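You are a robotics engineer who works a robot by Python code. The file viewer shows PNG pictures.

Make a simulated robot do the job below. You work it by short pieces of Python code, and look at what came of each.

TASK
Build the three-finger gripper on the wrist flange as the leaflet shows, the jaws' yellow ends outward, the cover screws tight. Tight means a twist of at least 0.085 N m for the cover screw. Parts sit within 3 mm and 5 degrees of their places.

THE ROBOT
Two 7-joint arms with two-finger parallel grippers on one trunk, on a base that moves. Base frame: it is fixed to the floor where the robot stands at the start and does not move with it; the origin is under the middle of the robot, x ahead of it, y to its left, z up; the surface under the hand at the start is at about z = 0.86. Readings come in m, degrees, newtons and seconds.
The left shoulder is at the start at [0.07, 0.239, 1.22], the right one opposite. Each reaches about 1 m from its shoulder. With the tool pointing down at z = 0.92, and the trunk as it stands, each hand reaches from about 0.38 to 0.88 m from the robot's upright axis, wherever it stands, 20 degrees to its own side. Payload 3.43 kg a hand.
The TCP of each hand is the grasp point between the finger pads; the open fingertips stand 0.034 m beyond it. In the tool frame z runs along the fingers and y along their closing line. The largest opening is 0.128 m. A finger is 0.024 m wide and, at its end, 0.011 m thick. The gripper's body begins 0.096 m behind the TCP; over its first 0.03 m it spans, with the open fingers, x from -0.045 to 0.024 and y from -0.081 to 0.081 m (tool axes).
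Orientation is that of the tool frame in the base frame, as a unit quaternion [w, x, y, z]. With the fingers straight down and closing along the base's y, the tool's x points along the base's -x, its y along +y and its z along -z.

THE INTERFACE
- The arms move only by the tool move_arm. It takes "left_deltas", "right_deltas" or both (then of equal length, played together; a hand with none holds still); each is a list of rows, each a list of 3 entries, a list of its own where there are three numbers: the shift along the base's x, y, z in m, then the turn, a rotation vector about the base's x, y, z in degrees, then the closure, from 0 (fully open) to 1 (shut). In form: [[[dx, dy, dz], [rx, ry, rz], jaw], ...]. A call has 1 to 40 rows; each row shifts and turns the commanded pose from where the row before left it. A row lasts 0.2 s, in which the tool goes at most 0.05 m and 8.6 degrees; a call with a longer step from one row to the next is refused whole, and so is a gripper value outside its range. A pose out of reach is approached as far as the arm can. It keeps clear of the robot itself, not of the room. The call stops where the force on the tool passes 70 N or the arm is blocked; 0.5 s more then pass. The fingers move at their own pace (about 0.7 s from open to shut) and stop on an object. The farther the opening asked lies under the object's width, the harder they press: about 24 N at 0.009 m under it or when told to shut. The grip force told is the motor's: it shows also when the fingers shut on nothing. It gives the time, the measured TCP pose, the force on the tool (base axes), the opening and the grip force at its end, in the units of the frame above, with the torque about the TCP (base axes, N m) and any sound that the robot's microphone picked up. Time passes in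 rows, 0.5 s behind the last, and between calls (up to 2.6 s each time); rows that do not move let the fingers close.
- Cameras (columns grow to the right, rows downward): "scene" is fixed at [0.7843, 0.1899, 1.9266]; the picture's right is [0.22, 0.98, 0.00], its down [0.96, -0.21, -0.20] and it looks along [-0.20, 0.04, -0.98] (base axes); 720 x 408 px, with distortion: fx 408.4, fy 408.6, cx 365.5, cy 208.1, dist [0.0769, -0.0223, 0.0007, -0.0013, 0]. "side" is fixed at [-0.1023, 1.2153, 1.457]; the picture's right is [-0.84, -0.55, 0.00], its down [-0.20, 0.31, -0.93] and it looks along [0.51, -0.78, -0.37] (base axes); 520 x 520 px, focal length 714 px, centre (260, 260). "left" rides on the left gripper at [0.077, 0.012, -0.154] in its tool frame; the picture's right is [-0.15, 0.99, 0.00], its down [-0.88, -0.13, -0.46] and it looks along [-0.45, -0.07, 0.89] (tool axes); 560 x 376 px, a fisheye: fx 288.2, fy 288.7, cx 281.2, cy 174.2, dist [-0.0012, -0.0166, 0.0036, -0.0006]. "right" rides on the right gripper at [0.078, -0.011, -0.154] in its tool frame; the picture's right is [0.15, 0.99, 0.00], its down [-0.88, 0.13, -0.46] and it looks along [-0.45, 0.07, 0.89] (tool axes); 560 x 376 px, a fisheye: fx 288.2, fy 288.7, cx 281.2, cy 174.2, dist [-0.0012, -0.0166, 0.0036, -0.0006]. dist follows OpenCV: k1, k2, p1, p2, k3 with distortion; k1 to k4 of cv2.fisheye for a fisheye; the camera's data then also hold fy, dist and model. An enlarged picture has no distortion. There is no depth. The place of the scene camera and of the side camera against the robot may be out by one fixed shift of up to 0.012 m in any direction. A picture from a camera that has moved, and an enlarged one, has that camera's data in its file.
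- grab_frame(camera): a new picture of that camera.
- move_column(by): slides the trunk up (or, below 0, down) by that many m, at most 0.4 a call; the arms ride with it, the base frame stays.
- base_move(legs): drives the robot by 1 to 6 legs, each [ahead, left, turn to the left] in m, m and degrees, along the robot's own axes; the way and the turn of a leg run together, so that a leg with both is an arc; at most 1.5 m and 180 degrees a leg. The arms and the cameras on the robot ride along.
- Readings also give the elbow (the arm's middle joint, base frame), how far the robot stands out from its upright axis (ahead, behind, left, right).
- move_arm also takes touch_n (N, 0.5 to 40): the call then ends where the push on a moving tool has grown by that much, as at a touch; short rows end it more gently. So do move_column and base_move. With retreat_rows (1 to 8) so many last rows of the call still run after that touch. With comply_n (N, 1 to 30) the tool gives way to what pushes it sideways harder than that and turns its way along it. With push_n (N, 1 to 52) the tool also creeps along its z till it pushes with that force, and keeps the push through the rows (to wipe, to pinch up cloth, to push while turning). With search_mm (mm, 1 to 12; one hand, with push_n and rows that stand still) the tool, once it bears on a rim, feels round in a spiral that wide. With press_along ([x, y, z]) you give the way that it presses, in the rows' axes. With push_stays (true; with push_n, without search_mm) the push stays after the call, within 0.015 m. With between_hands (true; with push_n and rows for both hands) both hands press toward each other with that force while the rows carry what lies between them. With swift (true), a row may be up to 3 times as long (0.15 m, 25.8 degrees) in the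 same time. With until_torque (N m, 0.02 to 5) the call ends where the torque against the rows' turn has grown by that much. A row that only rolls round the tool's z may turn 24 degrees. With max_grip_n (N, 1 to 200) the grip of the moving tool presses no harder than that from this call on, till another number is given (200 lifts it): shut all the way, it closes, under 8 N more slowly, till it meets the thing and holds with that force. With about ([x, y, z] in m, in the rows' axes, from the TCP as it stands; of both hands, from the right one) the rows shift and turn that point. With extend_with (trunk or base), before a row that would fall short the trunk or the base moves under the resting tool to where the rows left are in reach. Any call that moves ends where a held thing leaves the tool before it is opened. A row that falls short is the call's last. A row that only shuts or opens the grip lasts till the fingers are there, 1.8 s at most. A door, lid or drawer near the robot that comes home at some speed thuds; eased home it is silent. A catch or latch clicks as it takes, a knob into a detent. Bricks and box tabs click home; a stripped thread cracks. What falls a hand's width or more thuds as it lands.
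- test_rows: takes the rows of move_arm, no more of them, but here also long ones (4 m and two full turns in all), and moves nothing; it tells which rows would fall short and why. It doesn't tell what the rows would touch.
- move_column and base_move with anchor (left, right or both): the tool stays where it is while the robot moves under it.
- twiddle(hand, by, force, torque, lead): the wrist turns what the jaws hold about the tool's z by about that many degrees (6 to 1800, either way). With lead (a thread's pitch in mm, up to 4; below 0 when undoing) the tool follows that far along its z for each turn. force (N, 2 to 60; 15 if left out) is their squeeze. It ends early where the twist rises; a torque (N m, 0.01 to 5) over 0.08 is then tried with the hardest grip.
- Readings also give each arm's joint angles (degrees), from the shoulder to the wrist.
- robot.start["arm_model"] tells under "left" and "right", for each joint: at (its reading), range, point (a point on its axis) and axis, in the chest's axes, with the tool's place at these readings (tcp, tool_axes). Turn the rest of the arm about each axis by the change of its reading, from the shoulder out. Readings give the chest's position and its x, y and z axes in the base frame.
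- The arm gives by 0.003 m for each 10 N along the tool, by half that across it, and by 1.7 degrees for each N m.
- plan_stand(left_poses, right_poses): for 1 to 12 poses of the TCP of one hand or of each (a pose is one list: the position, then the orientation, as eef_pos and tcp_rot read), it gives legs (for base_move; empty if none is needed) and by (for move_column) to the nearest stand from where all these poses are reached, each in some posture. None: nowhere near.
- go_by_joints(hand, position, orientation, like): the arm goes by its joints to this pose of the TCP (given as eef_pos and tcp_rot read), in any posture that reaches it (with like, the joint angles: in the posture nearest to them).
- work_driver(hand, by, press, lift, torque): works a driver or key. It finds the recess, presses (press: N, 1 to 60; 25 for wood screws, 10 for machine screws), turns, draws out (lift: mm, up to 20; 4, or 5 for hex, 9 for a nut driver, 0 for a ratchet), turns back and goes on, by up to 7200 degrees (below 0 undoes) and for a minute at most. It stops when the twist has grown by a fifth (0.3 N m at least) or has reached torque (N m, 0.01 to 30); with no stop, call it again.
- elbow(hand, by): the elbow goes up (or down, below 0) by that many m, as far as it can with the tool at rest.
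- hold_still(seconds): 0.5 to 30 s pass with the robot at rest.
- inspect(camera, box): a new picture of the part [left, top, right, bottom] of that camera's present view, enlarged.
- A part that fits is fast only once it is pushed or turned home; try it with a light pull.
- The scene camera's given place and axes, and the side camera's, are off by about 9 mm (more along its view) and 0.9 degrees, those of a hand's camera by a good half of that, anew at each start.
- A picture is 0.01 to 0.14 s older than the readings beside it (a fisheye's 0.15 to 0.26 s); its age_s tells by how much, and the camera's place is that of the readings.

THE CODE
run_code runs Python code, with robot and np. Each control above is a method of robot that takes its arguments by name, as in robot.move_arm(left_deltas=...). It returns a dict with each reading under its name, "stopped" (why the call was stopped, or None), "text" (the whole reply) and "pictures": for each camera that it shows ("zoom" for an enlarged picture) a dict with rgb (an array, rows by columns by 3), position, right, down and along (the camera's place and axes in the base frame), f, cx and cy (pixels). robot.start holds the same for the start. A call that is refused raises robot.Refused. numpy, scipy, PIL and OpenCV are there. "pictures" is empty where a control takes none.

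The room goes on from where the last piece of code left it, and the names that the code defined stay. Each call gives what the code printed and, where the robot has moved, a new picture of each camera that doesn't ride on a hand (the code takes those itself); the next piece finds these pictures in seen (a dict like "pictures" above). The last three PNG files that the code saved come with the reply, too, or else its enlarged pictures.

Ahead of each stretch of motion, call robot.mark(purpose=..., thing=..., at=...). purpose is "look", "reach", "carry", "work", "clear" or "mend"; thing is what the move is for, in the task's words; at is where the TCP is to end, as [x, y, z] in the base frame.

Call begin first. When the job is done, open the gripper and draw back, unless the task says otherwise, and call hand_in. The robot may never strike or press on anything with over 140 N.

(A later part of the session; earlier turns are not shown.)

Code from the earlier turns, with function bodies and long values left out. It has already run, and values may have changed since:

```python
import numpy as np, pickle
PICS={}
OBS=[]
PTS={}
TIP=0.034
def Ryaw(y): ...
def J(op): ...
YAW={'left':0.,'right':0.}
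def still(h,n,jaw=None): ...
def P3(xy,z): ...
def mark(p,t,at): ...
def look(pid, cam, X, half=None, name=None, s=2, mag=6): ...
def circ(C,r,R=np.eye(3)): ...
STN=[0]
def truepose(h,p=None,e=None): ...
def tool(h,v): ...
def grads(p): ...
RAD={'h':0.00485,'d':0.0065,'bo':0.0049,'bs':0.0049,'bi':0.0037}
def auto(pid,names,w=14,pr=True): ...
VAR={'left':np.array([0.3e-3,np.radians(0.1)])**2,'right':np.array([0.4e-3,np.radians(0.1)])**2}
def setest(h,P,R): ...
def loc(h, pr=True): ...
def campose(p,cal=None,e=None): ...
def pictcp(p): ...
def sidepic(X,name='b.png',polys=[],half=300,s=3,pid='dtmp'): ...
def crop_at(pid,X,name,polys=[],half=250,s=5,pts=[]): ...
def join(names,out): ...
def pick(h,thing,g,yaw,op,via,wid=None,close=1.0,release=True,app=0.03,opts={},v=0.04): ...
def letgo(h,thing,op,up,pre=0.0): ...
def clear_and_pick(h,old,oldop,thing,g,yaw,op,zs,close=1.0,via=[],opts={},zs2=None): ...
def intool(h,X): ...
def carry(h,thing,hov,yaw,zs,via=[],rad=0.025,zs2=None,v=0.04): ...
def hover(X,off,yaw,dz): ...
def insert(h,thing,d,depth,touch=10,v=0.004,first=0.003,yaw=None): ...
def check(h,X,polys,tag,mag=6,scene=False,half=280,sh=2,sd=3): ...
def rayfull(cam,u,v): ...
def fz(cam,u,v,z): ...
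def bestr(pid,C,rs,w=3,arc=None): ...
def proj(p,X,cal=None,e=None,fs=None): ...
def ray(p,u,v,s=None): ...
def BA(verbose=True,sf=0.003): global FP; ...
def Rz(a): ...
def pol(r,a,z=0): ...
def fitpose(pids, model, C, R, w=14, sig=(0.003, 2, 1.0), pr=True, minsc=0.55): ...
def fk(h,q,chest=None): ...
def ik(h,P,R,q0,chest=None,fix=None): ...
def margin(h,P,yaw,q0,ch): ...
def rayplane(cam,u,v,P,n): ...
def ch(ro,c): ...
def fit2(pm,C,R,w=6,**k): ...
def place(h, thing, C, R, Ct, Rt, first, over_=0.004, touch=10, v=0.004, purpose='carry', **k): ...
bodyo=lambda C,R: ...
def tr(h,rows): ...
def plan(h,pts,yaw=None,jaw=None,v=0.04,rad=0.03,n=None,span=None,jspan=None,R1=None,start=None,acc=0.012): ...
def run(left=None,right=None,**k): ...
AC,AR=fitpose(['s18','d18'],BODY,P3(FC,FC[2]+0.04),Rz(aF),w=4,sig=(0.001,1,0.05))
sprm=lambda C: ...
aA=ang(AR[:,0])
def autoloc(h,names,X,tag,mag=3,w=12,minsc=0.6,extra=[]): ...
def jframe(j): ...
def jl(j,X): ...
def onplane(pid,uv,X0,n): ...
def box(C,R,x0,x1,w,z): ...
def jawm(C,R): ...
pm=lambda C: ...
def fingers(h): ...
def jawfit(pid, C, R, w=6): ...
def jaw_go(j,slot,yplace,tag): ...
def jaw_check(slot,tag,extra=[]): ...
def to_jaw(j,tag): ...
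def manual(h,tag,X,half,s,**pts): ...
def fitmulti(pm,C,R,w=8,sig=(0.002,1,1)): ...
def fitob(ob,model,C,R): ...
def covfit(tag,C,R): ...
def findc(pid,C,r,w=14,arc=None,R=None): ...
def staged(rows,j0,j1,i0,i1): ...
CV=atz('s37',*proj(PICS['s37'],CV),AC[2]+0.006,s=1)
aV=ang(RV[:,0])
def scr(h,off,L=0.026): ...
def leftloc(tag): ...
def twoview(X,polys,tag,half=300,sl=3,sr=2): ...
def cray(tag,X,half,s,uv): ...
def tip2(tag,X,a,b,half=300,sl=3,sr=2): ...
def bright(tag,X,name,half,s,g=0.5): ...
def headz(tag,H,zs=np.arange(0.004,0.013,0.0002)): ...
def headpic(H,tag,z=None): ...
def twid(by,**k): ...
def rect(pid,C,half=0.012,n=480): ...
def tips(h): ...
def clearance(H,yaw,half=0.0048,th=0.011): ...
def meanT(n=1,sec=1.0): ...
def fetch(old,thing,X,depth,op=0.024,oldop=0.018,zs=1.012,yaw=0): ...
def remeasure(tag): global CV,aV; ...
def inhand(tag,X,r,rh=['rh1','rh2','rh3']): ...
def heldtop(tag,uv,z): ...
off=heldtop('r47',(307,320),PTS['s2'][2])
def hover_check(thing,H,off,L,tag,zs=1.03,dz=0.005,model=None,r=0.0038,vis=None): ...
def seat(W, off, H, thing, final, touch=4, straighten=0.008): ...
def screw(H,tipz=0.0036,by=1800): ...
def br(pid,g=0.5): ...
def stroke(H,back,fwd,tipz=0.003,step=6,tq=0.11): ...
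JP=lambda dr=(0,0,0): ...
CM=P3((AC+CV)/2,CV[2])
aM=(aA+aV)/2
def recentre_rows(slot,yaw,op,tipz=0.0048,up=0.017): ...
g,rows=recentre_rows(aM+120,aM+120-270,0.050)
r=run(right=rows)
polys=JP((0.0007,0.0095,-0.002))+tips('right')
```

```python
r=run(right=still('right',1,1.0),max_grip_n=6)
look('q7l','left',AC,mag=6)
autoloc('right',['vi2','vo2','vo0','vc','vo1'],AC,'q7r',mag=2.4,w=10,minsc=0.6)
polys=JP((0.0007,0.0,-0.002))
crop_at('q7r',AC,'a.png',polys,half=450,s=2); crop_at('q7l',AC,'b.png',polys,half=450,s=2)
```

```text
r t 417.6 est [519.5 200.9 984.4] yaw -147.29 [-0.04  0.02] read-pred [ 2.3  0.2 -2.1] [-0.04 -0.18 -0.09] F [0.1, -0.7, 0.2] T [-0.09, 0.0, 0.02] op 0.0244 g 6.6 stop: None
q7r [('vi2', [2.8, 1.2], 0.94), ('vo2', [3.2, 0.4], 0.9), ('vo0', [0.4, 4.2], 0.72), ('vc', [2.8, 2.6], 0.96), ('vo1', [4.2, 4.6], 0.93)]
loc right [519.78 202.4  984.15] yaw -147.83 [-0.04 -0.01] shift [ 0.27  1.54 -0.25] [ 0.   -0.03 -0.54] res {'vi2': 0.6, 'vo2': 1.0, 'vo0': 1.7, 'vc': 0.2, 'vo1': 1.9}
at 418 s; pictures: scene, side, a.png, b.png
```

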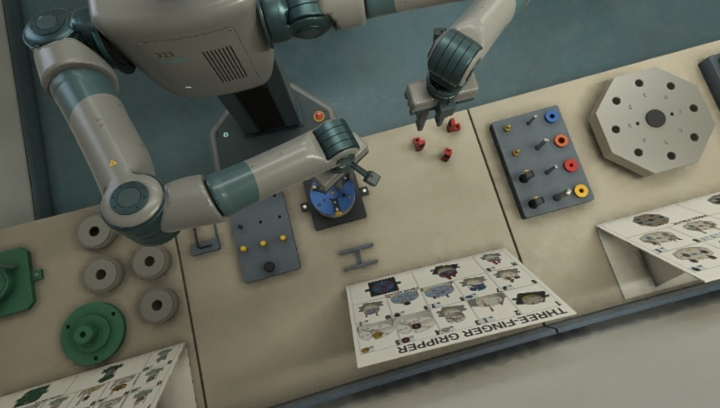

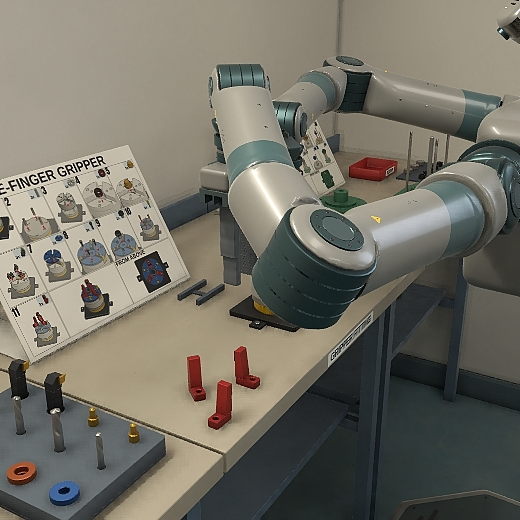

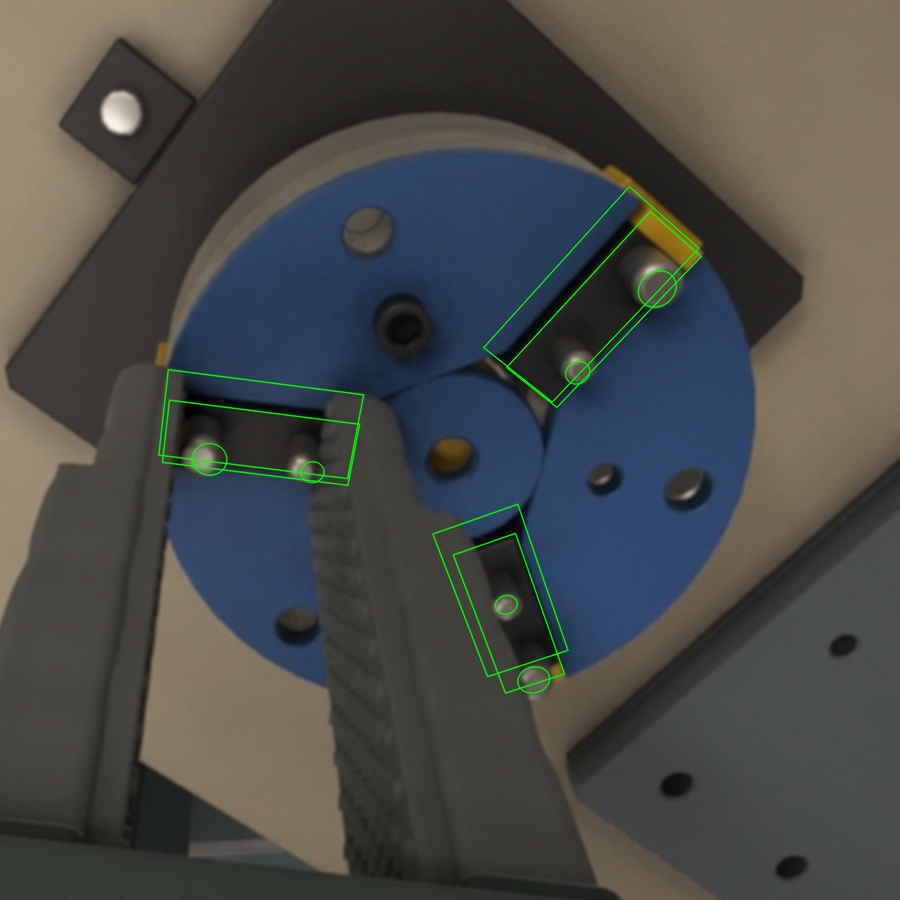

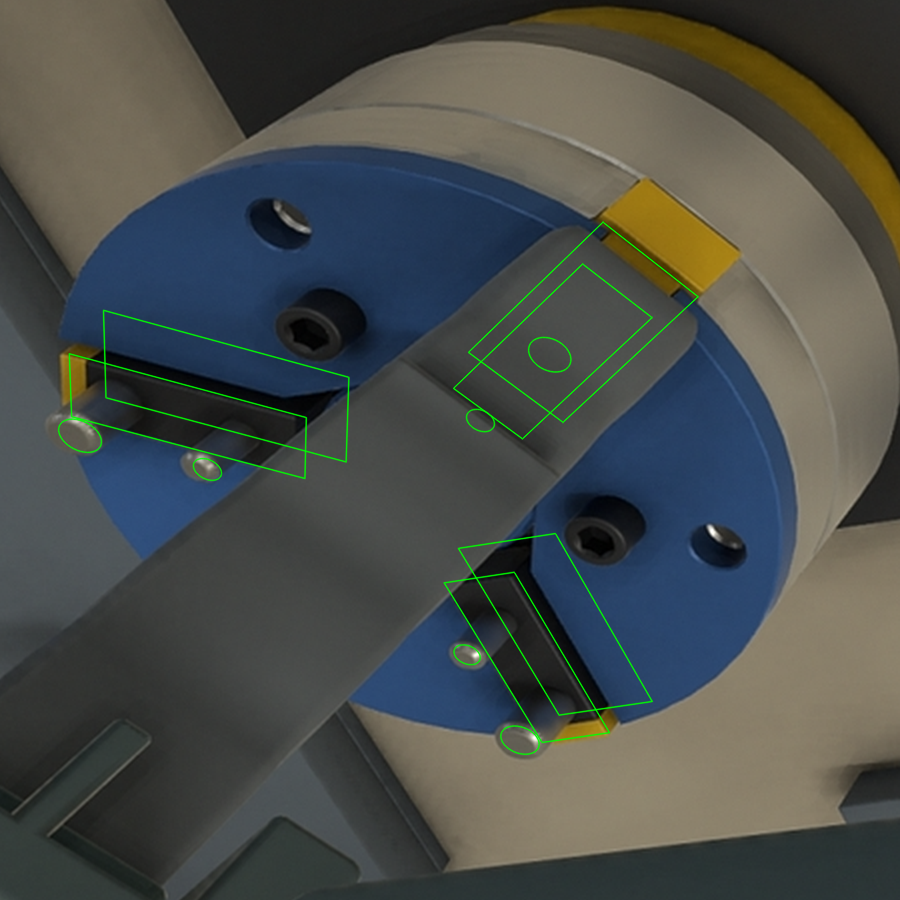

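```python
print('old off',off*1000)
d=pol(-0.001,aM+120); mark('mend','jaw',truepose('right')[0]+d)
run(right=[[d.tolist(),[0,0,0],1.0]]+still('right',1,1.0)+still('right',1,J(0.031)))
P=truepose('right')[0]; zs=1.012; mark('clear','jaw',P3(P,zs))
g=PTS['s1']+[0,0,TIP-0.0055]; mark('reach','cover screw',g)
rows=plan('right',[P3(P,zs),P3(g,zs-0.012),g],0,J(0.024),rad=0.02,span=(1,2),jspan=(1,2))
r=run(right=rows+still('right',1,1.0),max_grip_n=200)
inhand('s3g',PTS['s1'],0.0048)
FREE=[0,1,2,5,6]; remeasure('s3s')
CM=P3((AC+CV)/2,CV[2]); crop_at('s3s',AC,'a.png',JP()+[circ(PTS[k],0.0043) for k in('vo0','vo1','vo2','vc')],half=450,s=3)
```

```text
old off [-1.5287  0.4    30.6423]
r t 418.3 est [520.4 201.4 984.1] yaw -147.76 [-0.04  0.01] read-pred [ 1.  -1.6 -0.5] [0.01 0.12 0.6 ] F [-0.8, 1.2, 0.2] T [0.0, -0.01, 0.0] op 0.0314 g 0.1 stop: None
r t 424.2 est [565.  -79.7 918. ] yaw 0.28 [-0.19  0.09] read-pred [ 1.9 -1.1  0.1] [-0.23  0.11  0.34] F [0.2, -1.0, 1.2] T [0.04, -0.02, 0.03] op 0.0087 g 24.8 stop: None
s3g [('rh1', [0.2, -0.4], np.float64(1.29)), ('rh2', [-1.0, -0.2], np.float64(1.34))]
loc right [565.08 -79.65 918.58] yaw 0.32 [-0.16  0.12] shift [0.03 0.05 0.61] [0.02 0.03 0.04] res {'rh1': 0.3, 'rh2': 0.3}
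in tool [ 1.4837  0.924  29.2325]
fit [540.82 169.43 944.98] yaw 3.56 zaxis [-0.  0.] res [0.0, 0.3, 0.1, 0.1, 0.1]
cover [ 0.8775 -0.2385  6.    ] 3.5550234130245837
at 424 s; pictures: scene, side, t2.png, a.png
```

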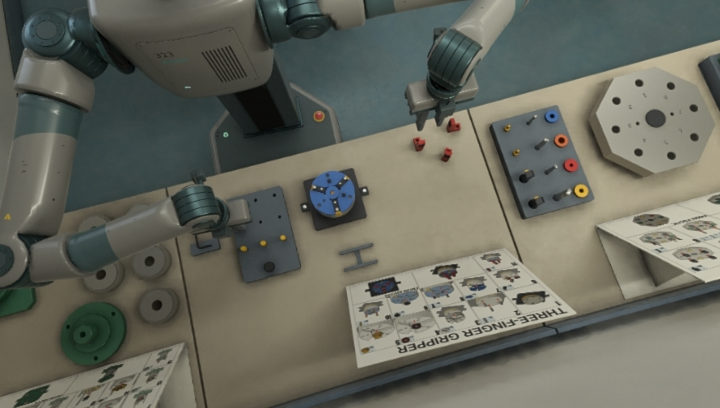

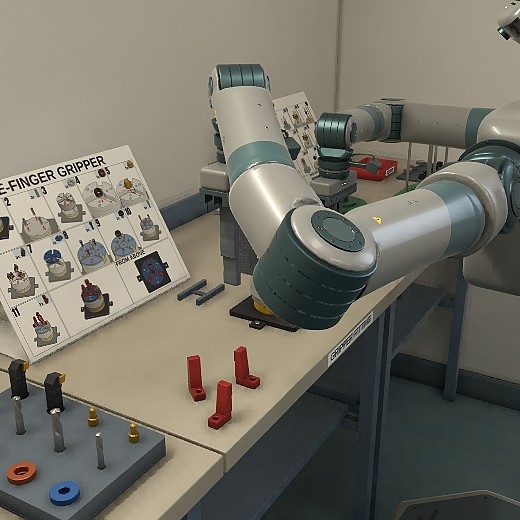

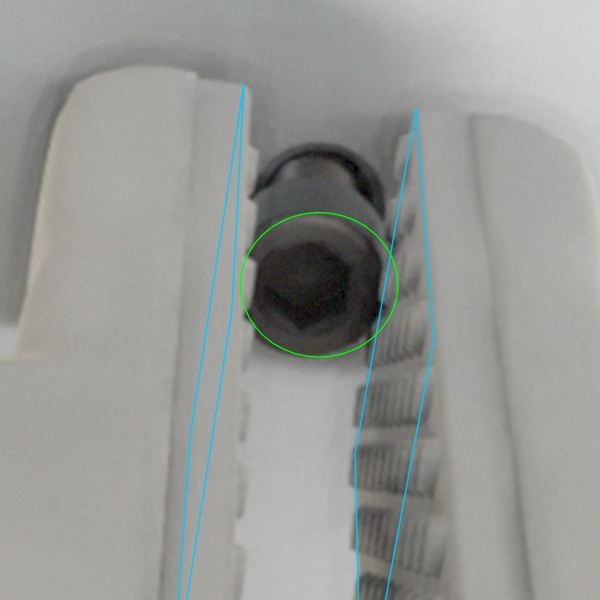

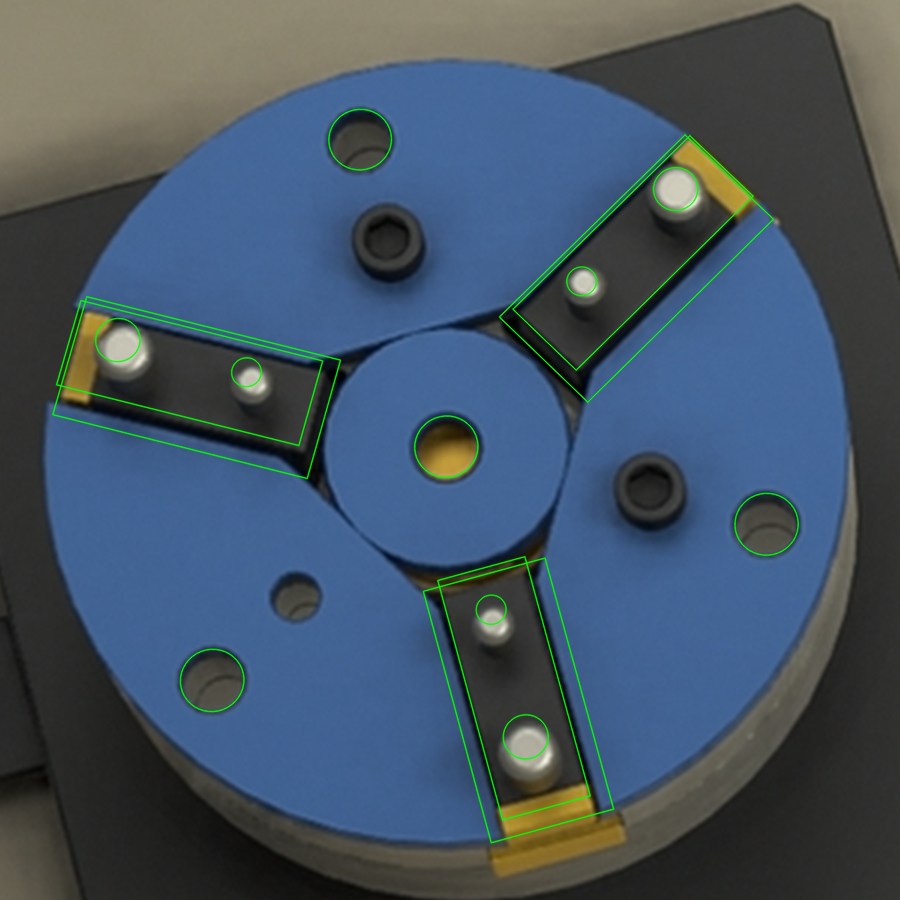

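```python
off=heldtop('s3g',(312,288),0.8894); H=PTS['vi2']
VISR=['vo0','vo1','vo2','vc']; LV=['vo1','vo0','vc']
hover_check('cover screw',H,off,0.025,'s3',zs=1.03,dz=0.006)
```

```text
top in tool [ 1.2787  0.5072 29.1846]
r t 427.3 est [ 558.6  144.4 1006.5] yaw 0.12 [-0.08  0.04] read-pred [ 0.4 -0.6  0.8] [-0.23  0.11  0.34] F [0.2, 1.4, 1.0] T [-0.04, 0.02, 0.0] op 0.0086 g 24.1 stop: None
rs3 [('vo0', [0.2, 3.0], 1.3), ('vo1', [0.6, 2.2], 1.04), ('vc', [0.4, 2.4], 1.3)]
loc right [ 558.01  144.29 1005.8 ] yaw 0.18 [-0.1   0.06] shift [-0.6  -0.13 -0.73] [-0.02  0.02  0.06] res {'vo0': 0.5, 'vo1': 0.2, 'vc': 0.1}
ls3 [('vo1', [-0.8, -2.2], 1.04), ('vo0', [-1.8, -1.4], 1.05), ('vc', [-0.8, -2.6], 1.18)]
loc left [ 452.48  419.96 1067.99] yaw 1.86 [ 0.02 -0.15] shift [0.13 0.08 0.02] [-0.05  0.02  0.13] res {'f1': 0.3, 'f3': 0.2, 'vo1': 0.1, 'vo0': 0.7, 'vc': 0.7}
tip-hole [-0.3422 -0.6905  5.8948]
at 427 s; pictures: scene, side, a.png
```

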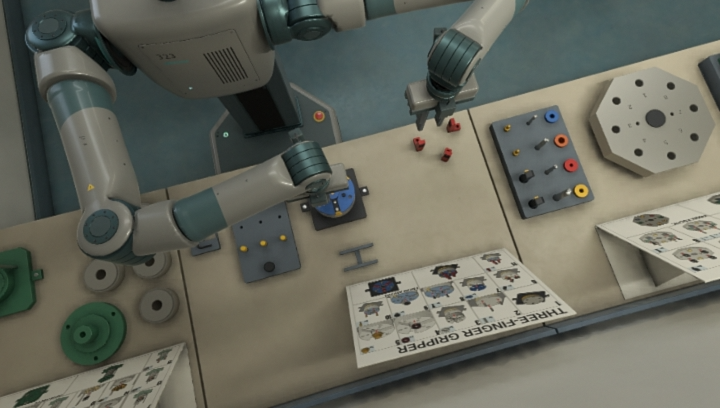

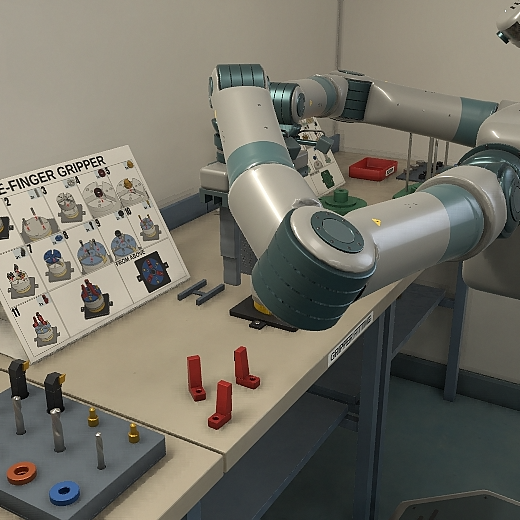

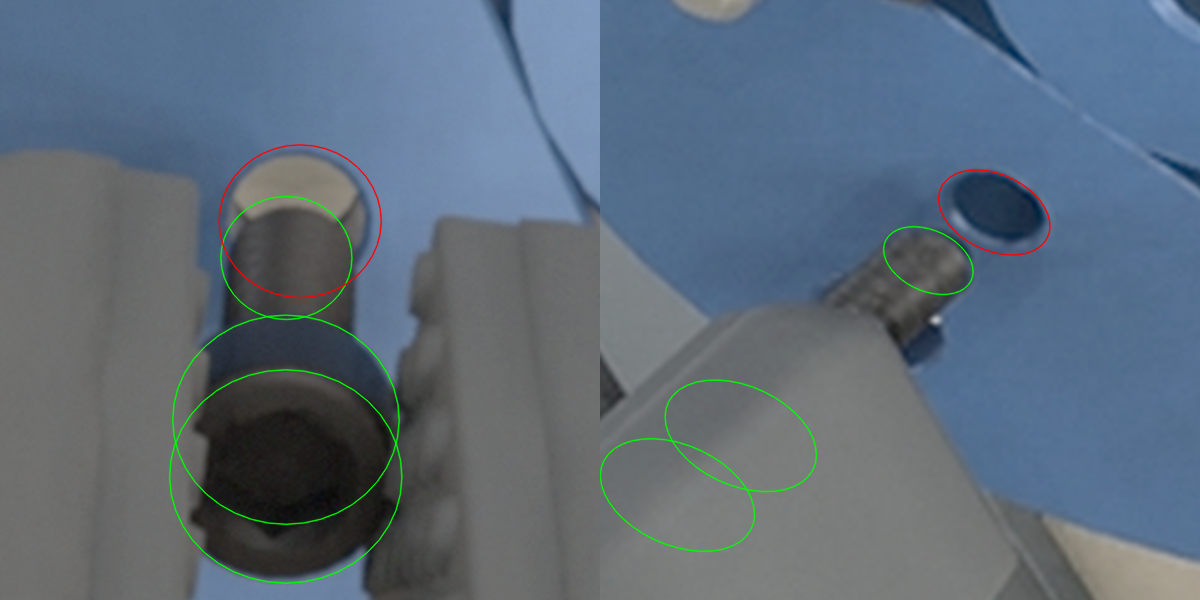

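```python
W,e=tip2('cs3',H+[0,0,.01],(291,268),(927,264),sl=5,sr=3); print((W-H)*1000,e,intool('right',W)*1000)
assert np.linalg.norm((W-H)[:2])<0.002
r=seat(W,off,H,'cover screw',0.0085)
print('tips over cover',(tool('right',[0,0.0004,TIP])-H)*1000)
autoloc('right',VISR,AC,'s3d',mag=2.6,minsc=0.7); print('tips over cover',(tool('right',[0,0.0004,TIP])-H)*1000)
z=headpic(H,'s3e')
```

```text
[-0.2285 -0.4706  6.3568] [0.14 0.14] [ 1.1647  0.6187 53.7221]
r t 429.2 est [558.4 145.  983.5] yaw 0.00 [0.01 0.  ] read-pred [0.5 0.6 1. ] [ 0.11 -0.    0.  ] F [0.9, 0.6, 2.9] T [-0.01, 0.0, 0.01] op 0.0086 g 24.2 stop: None
sank 22.3 of 22.4
tips over cover [1.37   0.1373 3.8159]
s3d [('vo0', [-2.6, -2.2], 1.28), ('vo1', [-2.4, -0.6], 0.98), ('vc', [-1.6, -2.0], 1.28)]
loc right [558.47 145.52 984.63] yaw -0.01 [ 0.04 -0.  ] shift [0.07 0.5  1.09] [ 0.03 -0.   -0.01] res {'vo0': 0.5, 'vo1': 0.5, 'vc': 0.5}
tips over cover [1.4464 0.6573 4.9091]
head top over cover 9.8
at 429 s; pictures: scene, side, a.png
```

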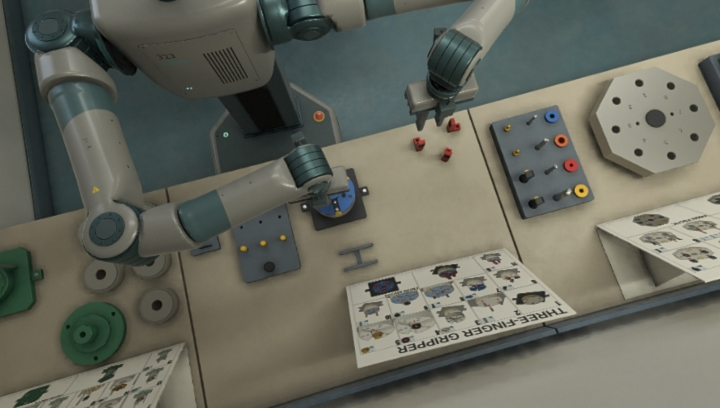

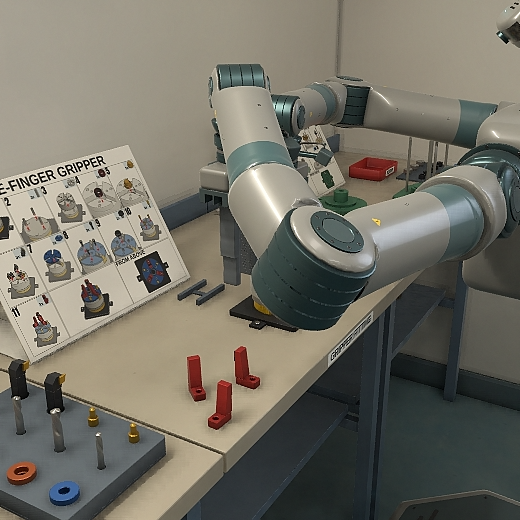

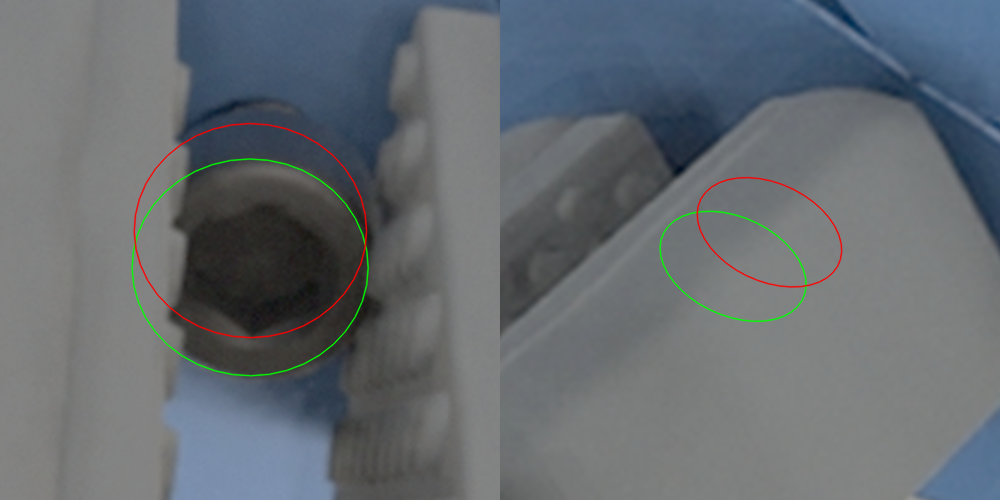

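```python
def roll(by,jaw,step=23):
    n=int(np.ceil(abs(by)/step)); return [[[0,0,0],[0,0,by/n],jaw] for i in range(n)]
def relocR(tag,names=['vo0','vo1','vo2','vc']):
    VAR['right'][0]=max(VAR['right'][0],0.8e-6)
    autoloc('right',names,AC,tag,mag=2.4,w=12,minsc=0.7); d=tool('right',[0,0,TIP])-H; print('axis at tips - H',(d*1000).round(2)); return d
def centre_row(tipz,jaw,dead=0.0003):
    d=H+[0,0,tipz]-tool('right',[0,0,TIP]); return [[d.tolist(),[0,0,0],jaw]] if np.linalg.norm(d)>dead else []
mark('work','cover screw',H+[0,0,0.0046+TIP])
# the aim lies 0.9 mm under the hand while it presses
setest('right',truepose('right')[0]-[0,0,0.0009],truepose('right')[1])
run(right=still('right',1,J(0.0135))+centre_row(0.0046,J(0.0135))+still('right',1,1.0))
r=run(right=roll(-210,1.0),until_torque=0.11); print(r['right_joint angles'])
relocR('s3k1'); z=headpic(H,'s3k1p')
```

```text
r t 430.3 est [557.1 145.3 984.1] yaw -0.01 [0.05 0.01] read-pred [ 0.9  0.  -2.1] [0.07 0.12 0.01] F [0.6, 2.3, 0.5] T [0.0, -0.05, -0.02] op 0.0087 g 24.1 stop: None
r t 433.1 est [557.2 145.2 983.9] yaw 149.89 [-0.03  0.3 ] read-pred [ 0.6 -0.4 -2.3] [ 0.03  0.35 -0.12] F [-0.2, 2.1, -0.3] T [0.09, 0.05, 0.01] op 0.0087 g 23.9 stop: None
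[109.1, -7.6, -97.3, 95.1, -71.5, 78.7, 129.7]
s3k1 [('vo0', [-2.2, -1.8], 1.17), ('vo1', [-0.8, 0.6], 1.1), ('vo2', [1.6, -0.6], 0.7)]
loc right [556.38 145.68 982.35] yaw 150.32 [-0.01  0.3 ] shift [-0.79  0.45 -1.51] [0.02 0.   0.43] res {'vo0': 0.8, 'vo1': 0.1, 'vo2': 0.7}
axis at tips - H [-0.82  0.39  2.63]
head top over cover 9.6
at 433 s; pictures: scene, side, a.png
```

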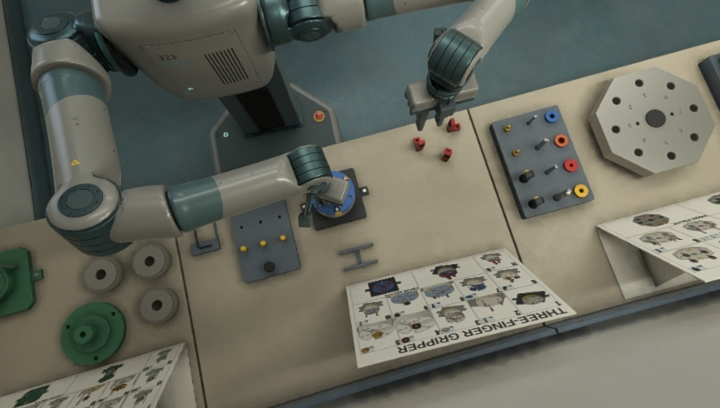

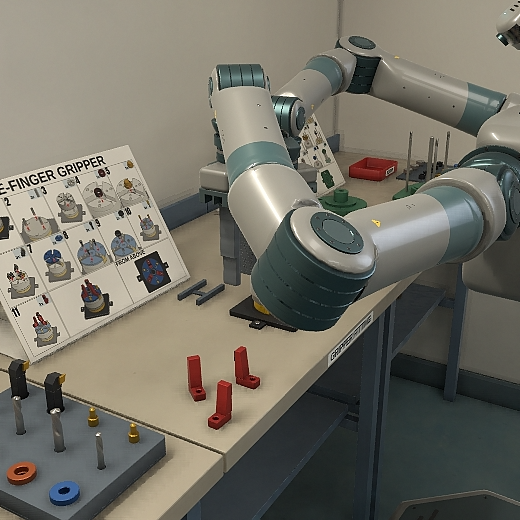

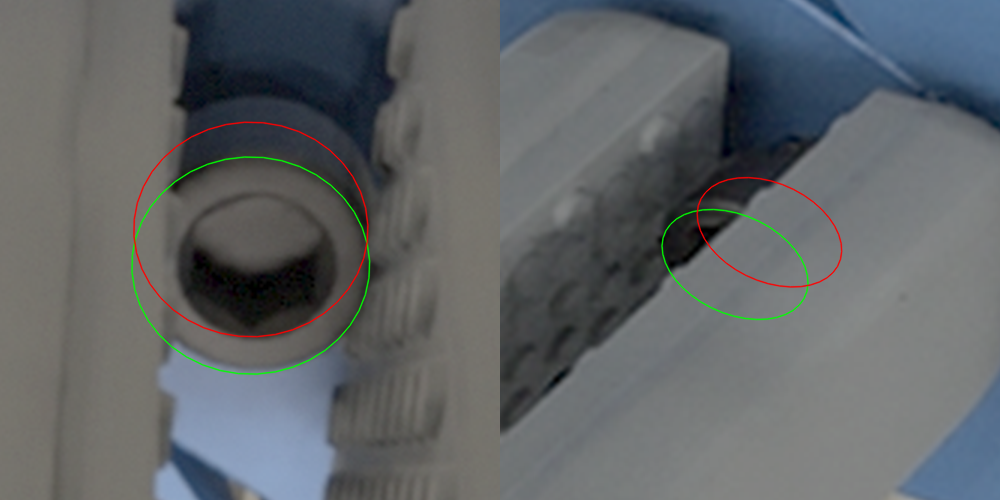

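```python
def cycle(i,tipz,back=270,fwd=270,step=23,tq=0.11):
    run(right=still('right',1,J(0.0135))+centre_row(tipz,J(0.0135))+roll(back,J(0.0135)))
    d=relocR('s3b%d'%i)
    r=run(right=centre_row(tipz,J(0.0135),0.0009)+still('right',1,1.0)+roll(-fwd,1.0,step),until_torque=tq); print(r['right_joint angles'])
    relocR('s3f%d'%i); return r
print(YAW)
r=cycle(2,0.0046)
z=headpic(H,'s3k2p')
look('q8l','left',AC,mag=6); crop_at('q8l',AC,'b.png',JP()+tips('right'),half=450,s=2)
```

```text
{'left': np.float64(1.6532697798585831), 'right': np.float64(-210.1072221613094)}
r t 436.8 est [557.4 145.3 984.5] yaw 59.82 [0.02 0.22] read-pred [ 1.9 -0.4  1.7] [-0.32  0.25 -0.58] F [-0.8, 0.4, 0.4] T [0.01, 0.05, 0.01] op 0.0137 g 0.0 stop: None
s3b2 [('vo1', [1.2, -1.8], 1.13)]
loc right [557.92 145.66 984.59] yaw 59.79 [0.04 0.22] shift [0.54 0.4  0.11] [ 0.01 -0.01 -0.02] res {'vo1': 0.1}
axis at tips - H [0.76 0.39 4.87]
r t 440.3 est [557.9 145.6 984.5] yaw 149.96 [-0.14  0.35] read-pred [-0.7 -0.7 -0.5] [0.09 0.36 0.19] F [-1.8, 3.1, -0.2] T [0.1, 0.04, -0.03] op 0.0091 g 24.5 stop: None
[108.4, -7.6, -96.8, 94.8, -72.1, 79.7, 129.5]
s3f2 [('vo0', [-3.4, -4.0], 1.18), ('vo1', [-3.6, -0.6], 1.18), ('vo2', [-0.2, -0.8], 0.7)]
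loc right [557.   145.45 984.  ] yaw 150.84 [-0.11  0.35] shift [-0.85 -0.15 -0.55] [0.04 0.01 0.88] res {'vo0': 0.7, 'vo1': 0.1, 'vo2': 0.5}
axis at tips - H [-0.24  0.09  4.28]
head top over cover 8.8
at 440 s; pictures: scene, side, a.png, b.png
```

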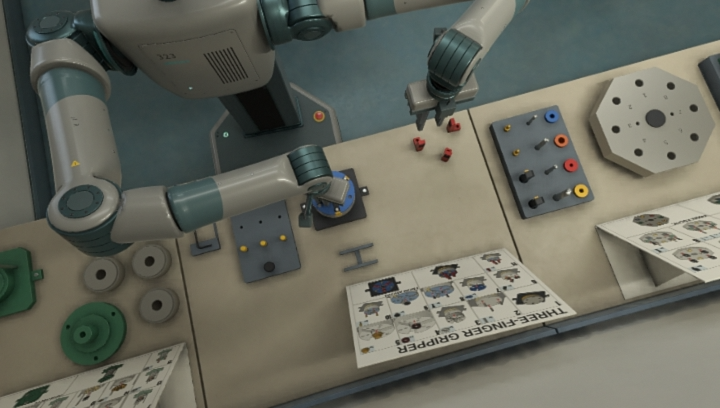

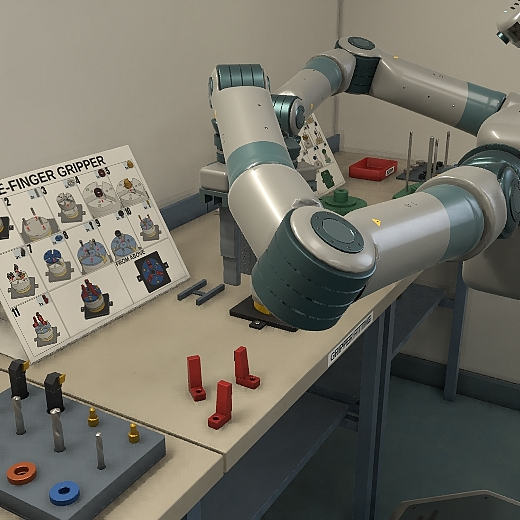

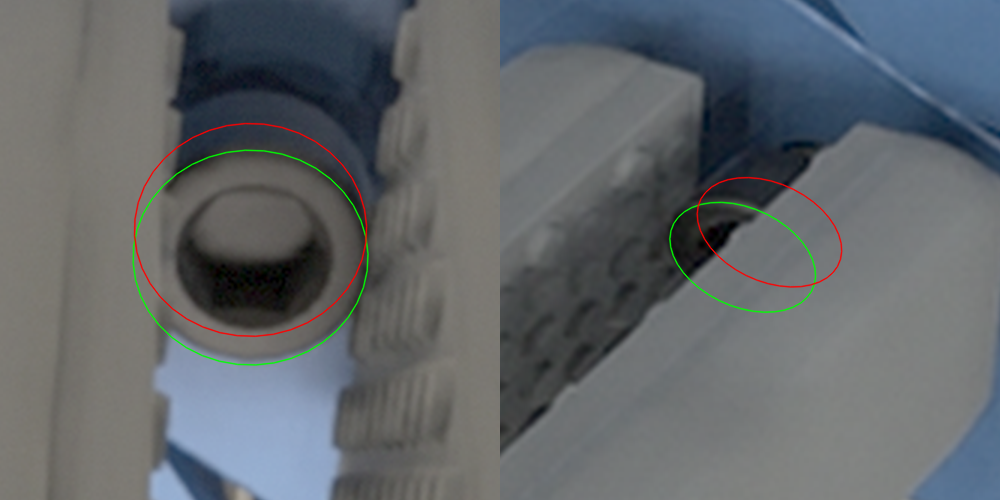

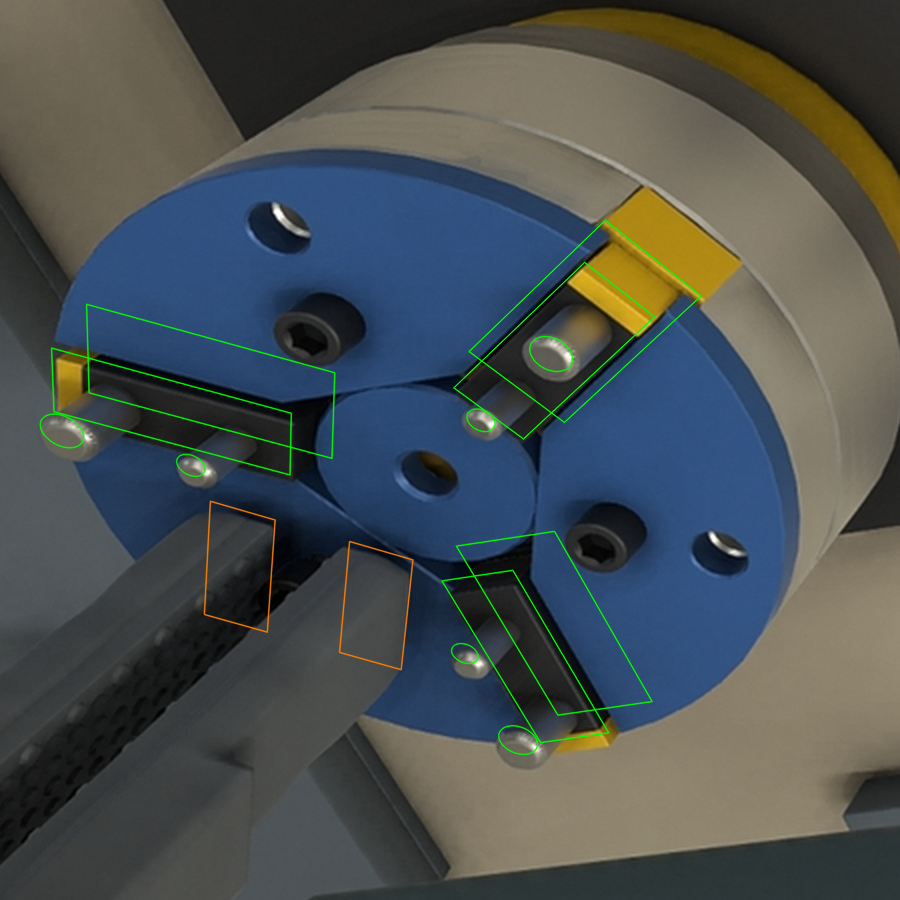

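```python
def cycle(i,tipz,back=270,fwd=270,step=23,tq=0.11):
    run(right=still('right',1,J(0.0135))+centre_row(tipz,J(0.0135),0.0008)+roll(back,J(0.0135)))
    d=tool('right',[0,0,TIP])-H; print('tips',d*1000)
    r=run(right=still('right',1,1.0)+roll(-fwd,1.0,step),until_torque=tq); print(r['right_joint angles'])
    relocR('s3f%d'%i); return r
for i,tz in((3,0.004),(4,0.0035)):
    r=cycle(i,tz); z=headpic(H,'s3k%dp'%i)
    if r['stopped']: break
look('q8l','left',AC,mag=6); crop_at('q8l',AC,'b.png',JP()+tips('right'),half=450,s=2)
```

```text
r t 443.8 est [557.1 145.2 984.1] yaw 59.97 [0.03 0.24] read-pred [ 0.7 -2.3  1.6] [-0.37  0.15 -0.99] F [0.3, 0.4, -0.1] T [0.02, -0.02, 0.02] op 0.014 g 0.1 stop: None
tips [-0.1033 -0.0307  4.42  ]
r t 447.3 est [557.1 145.3 984.2] yaw 149.98 [-0.09  0.55] read-pred [0.1 0.3 0.2] [0.16 0.58 0.01] F [-2.1, 2.6, 0.4] T [0.14, 0.07, 0.02] op 0.0077 g 24.2 stop: None
[107.9, -7.5, -96.0, 94.7, -72.3, 80.4, 129.6]
s3f3 [('vo0', [-1.2, -3.2], 1.17), ('vo1', [-2.4, -0.2], 1.11), ('vo2', [1.4, 0.2], 0.71)]
loc right [556.54 145.1  984.28] yaw 150.46 [-0.03  0.46] shift [-0.54 -0.17  0.12] [ 0.07 -0.09  0.48] res {'vo0': 0.7, 'vo1': 0.7}
axis at tips - H [-0.76 -0.21  4.56]
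head top over cover 9.0
r t 451.0 est [557.4 145.2 983.3] yaw 59.92 [0.13 0.28] read-pred [ 1.2 -0.7  0.5] [-0.37  0.29 -0.61] F [-0.4, 0.1, 0.8] T [0.0, 0.01, 0.02] op 0.0137 g 0.1 stop: None
tips [0.2163 0.0306 3.5433]
r t 454.5 est [557.4 145.3 983.4] yaw 149.88 [-0.1   0.56] read-pred [0.1 0.2 1.1] [ 0.2   0.48 -0.05] F [-4.0, 2.1, 0.2] T [0.07, 0.16, 0.03] op 0.0092 g 23.6 stop: None
[107.8, -7.6, -96.3, 94.8, -72.6, 80.2, 129.8]
s3f4 [('vo0', [-2.0, -4.0], 1.18), ('vo1', [-2.4, -0.4], 1.17), ('vo2', [1.6, -1.0], 0.71)]
loc right [555.94 145.19 983.72] yaw 149.92 [-0.08  0.58] shift [-1.47 -0.06  0.33] [0.01 0.02 0.04] res {'vo0': 0.1}
axis at tips - H [-1.43 -0.14  4.  ]
head top over cover 6.8
at 454 s; pictures: scene, side, a.png, b.png
```

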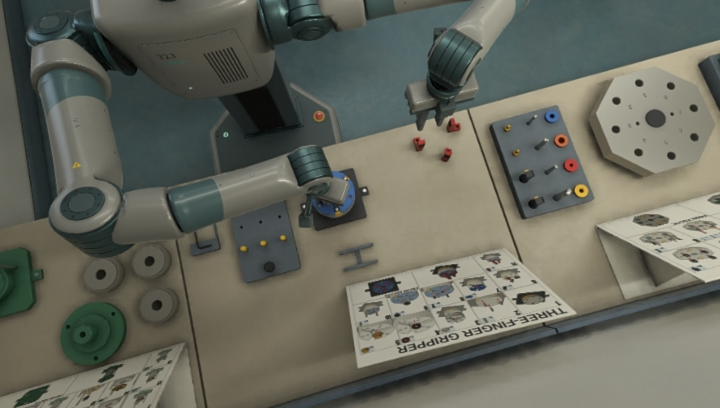

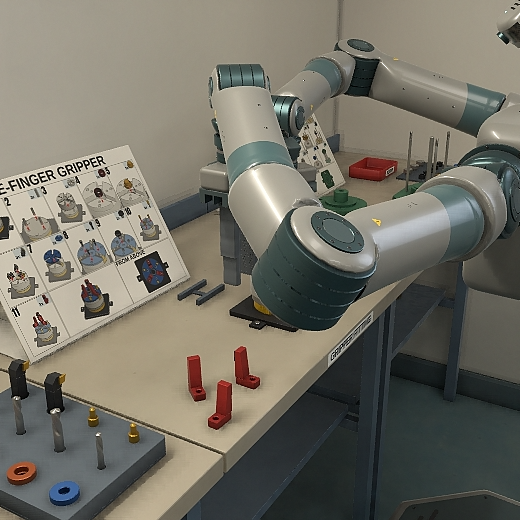

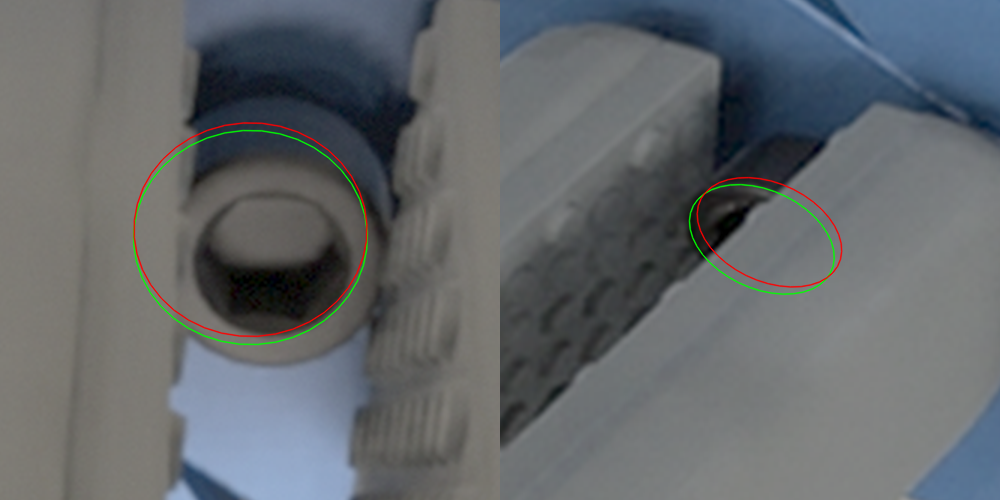

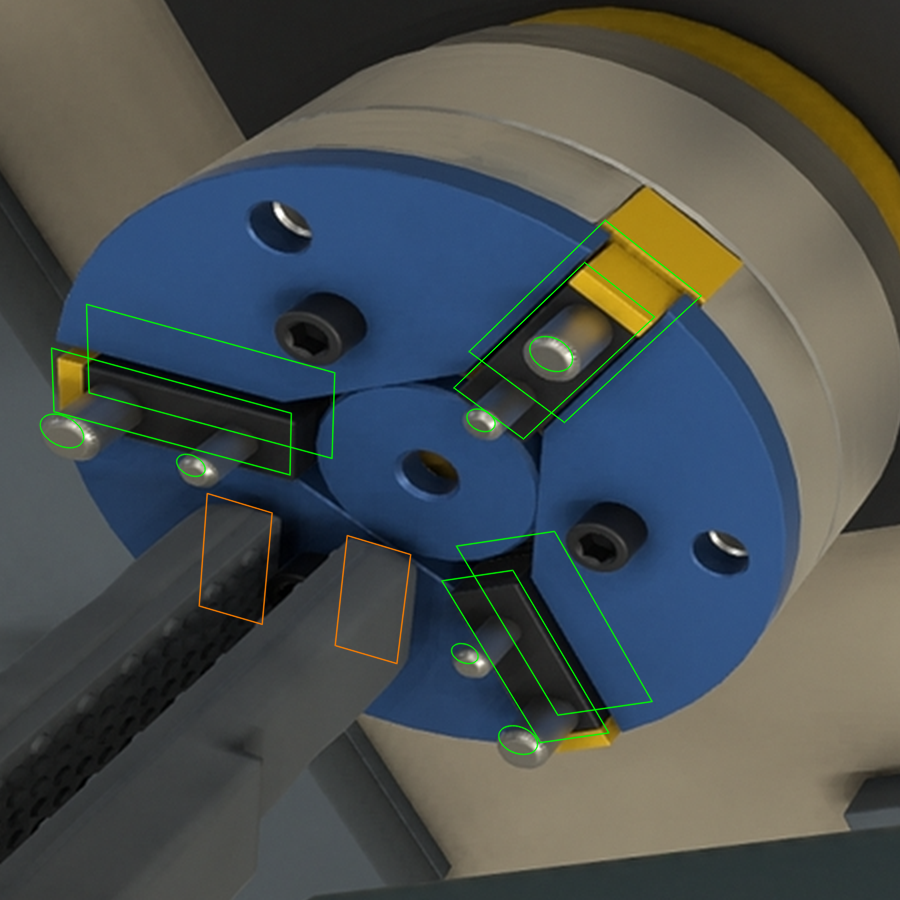

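```python
def relocR(tag,names=['vo0','vo1','vo2']):
    VAR['right']=np.array([0.8e-6,np.radians(0.5)**2]); look(tag,'right',AC,mag=2.4)
    OBS[:]=[o for o in OBS if not(PICS[o[0]]['st']==STN[0] and PICS[o[0]]['cam']=='right')]
    n=[k for k in names if findc(tag,PTS[k],RAD['vo'],8)[2]>0.6]; auto(tag,n,w=8); R0_=truepose('right')[1]; loc('right'); 
    d=tool('right',[0,0,TIP])-H; print('axis at tips - H',(d*1000).round(2)); return d
relocR('s3f4b'); z=headpic(H,'s3k4q')
```

```text
s3f4b [('vo0', [-0.2, -0.2], np.float64(1.16)), ('vo1', [-0.8, 3.0], np.float64(1.15)), ('vo2', [3.4, 3.0], np.float64(0.69))]
loc right [556.51 145.73 982.42] yaw 150.91 [-0.04  0.5 ] shift [ 0.57  0.54 -1.31] [ 0.05 -0.08  0.99] res {'vo0': 0.3, 'vo1': 0.1, 'vo2': 0.4}
axis at tips - H [-0.81  0.42  2.7 ]
head top over cover 7.4
at 454 s; pictures: a.png
```

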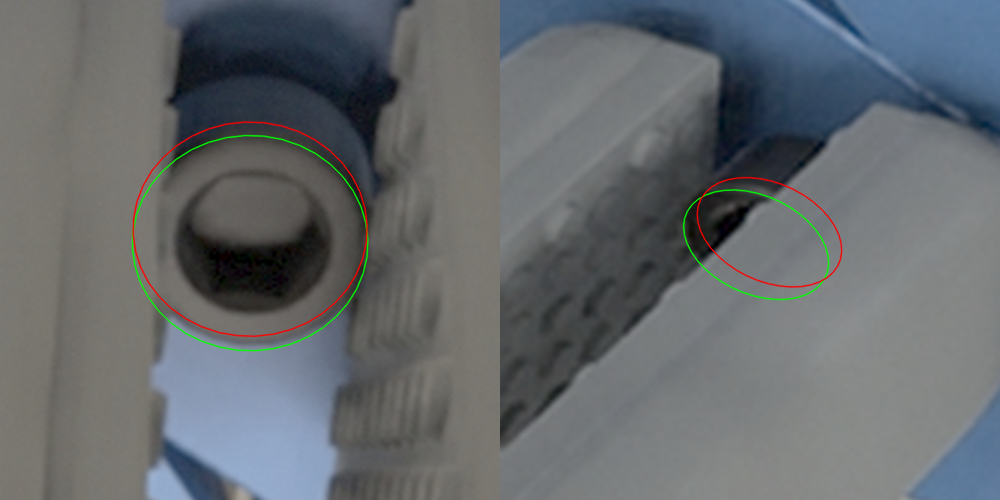

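```python
setest('right',np.array([0.5572,0.1453,0.9831]),Ryaw(150))
def cycle(i,back=270,fwd=270,step=23,tq=0.11):
    run(right=still('right',1,J(0.0135))+roll(back,J(0.0135)))
    r=run(right=still('right',1,1.0)+roll(-fwd,1.0,step),until_torque=tq); print(r['right_joint angles']); return r
r=cycle(5)
if not r['stopped']: r=cycle(6,step=15)
print(YAW)
look('q8l','left',AC,mag=6); crop_at('q8l',AC,'b.png',JP()+tips('right'),half=450,s=2); z=headpic(H,'s3k6q')
```

```text
r t 458.4 est [557.4 145.3 983.2] yaw 59.78 [0.16 0.32] read-pred [ 1.8 -0.2  0.9] [ 0.18  0.37 -0.25] F [0.0, 0.3, 0.1] T [0.01, 0.02, -0.01] op 0.013 g 0.0 stop: None
r t 461.9 est [557.3 145.3 983.2] yaw 149.86 [0.1  0.51] read-pred [-0.8  0.1  0. ] [0.47 0.39 0.09] F [-4.5, -0.1, 0.2] T [0.05, 0.11, -0.01] op 0.0082 g 23.7 stop: None
[107.0, -7.4, -95.5, 94.9, -73.3, 80.8, 130.0]
r t 465.8 est [557.4 145.3 983.4] yaw 59.99 [0.27 0.23] read-pred [1.3 0.2 1.4] [-0.27  0.37  0.14] F [1.0, 0.2, 0.2] T [-0.02, 0.02, 0.02] op 0.0139 g 0.1 stop: None
r t 470.5 est [557.6 145.2 983.5] yaw 150.30 [-0.22  0.5 ] read-pred [ 0.9 -1.2  0.6] [0.02 0.26 0.36] F [-4.2, 1.8, 0.7] T [0.09, 0.12, 0.03] op 0.0077 g 24.3 stop: None
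[106.9, -7.4, -95.1, 94.7, -73.4, 81.6, 129.6]
{'left': np.float64(1.6532697798585831), 'right': np.float64(-209.6980054370095)}
head top over cover 4.8
at 470 s; pictures: scene, side, b.png, a.png
```

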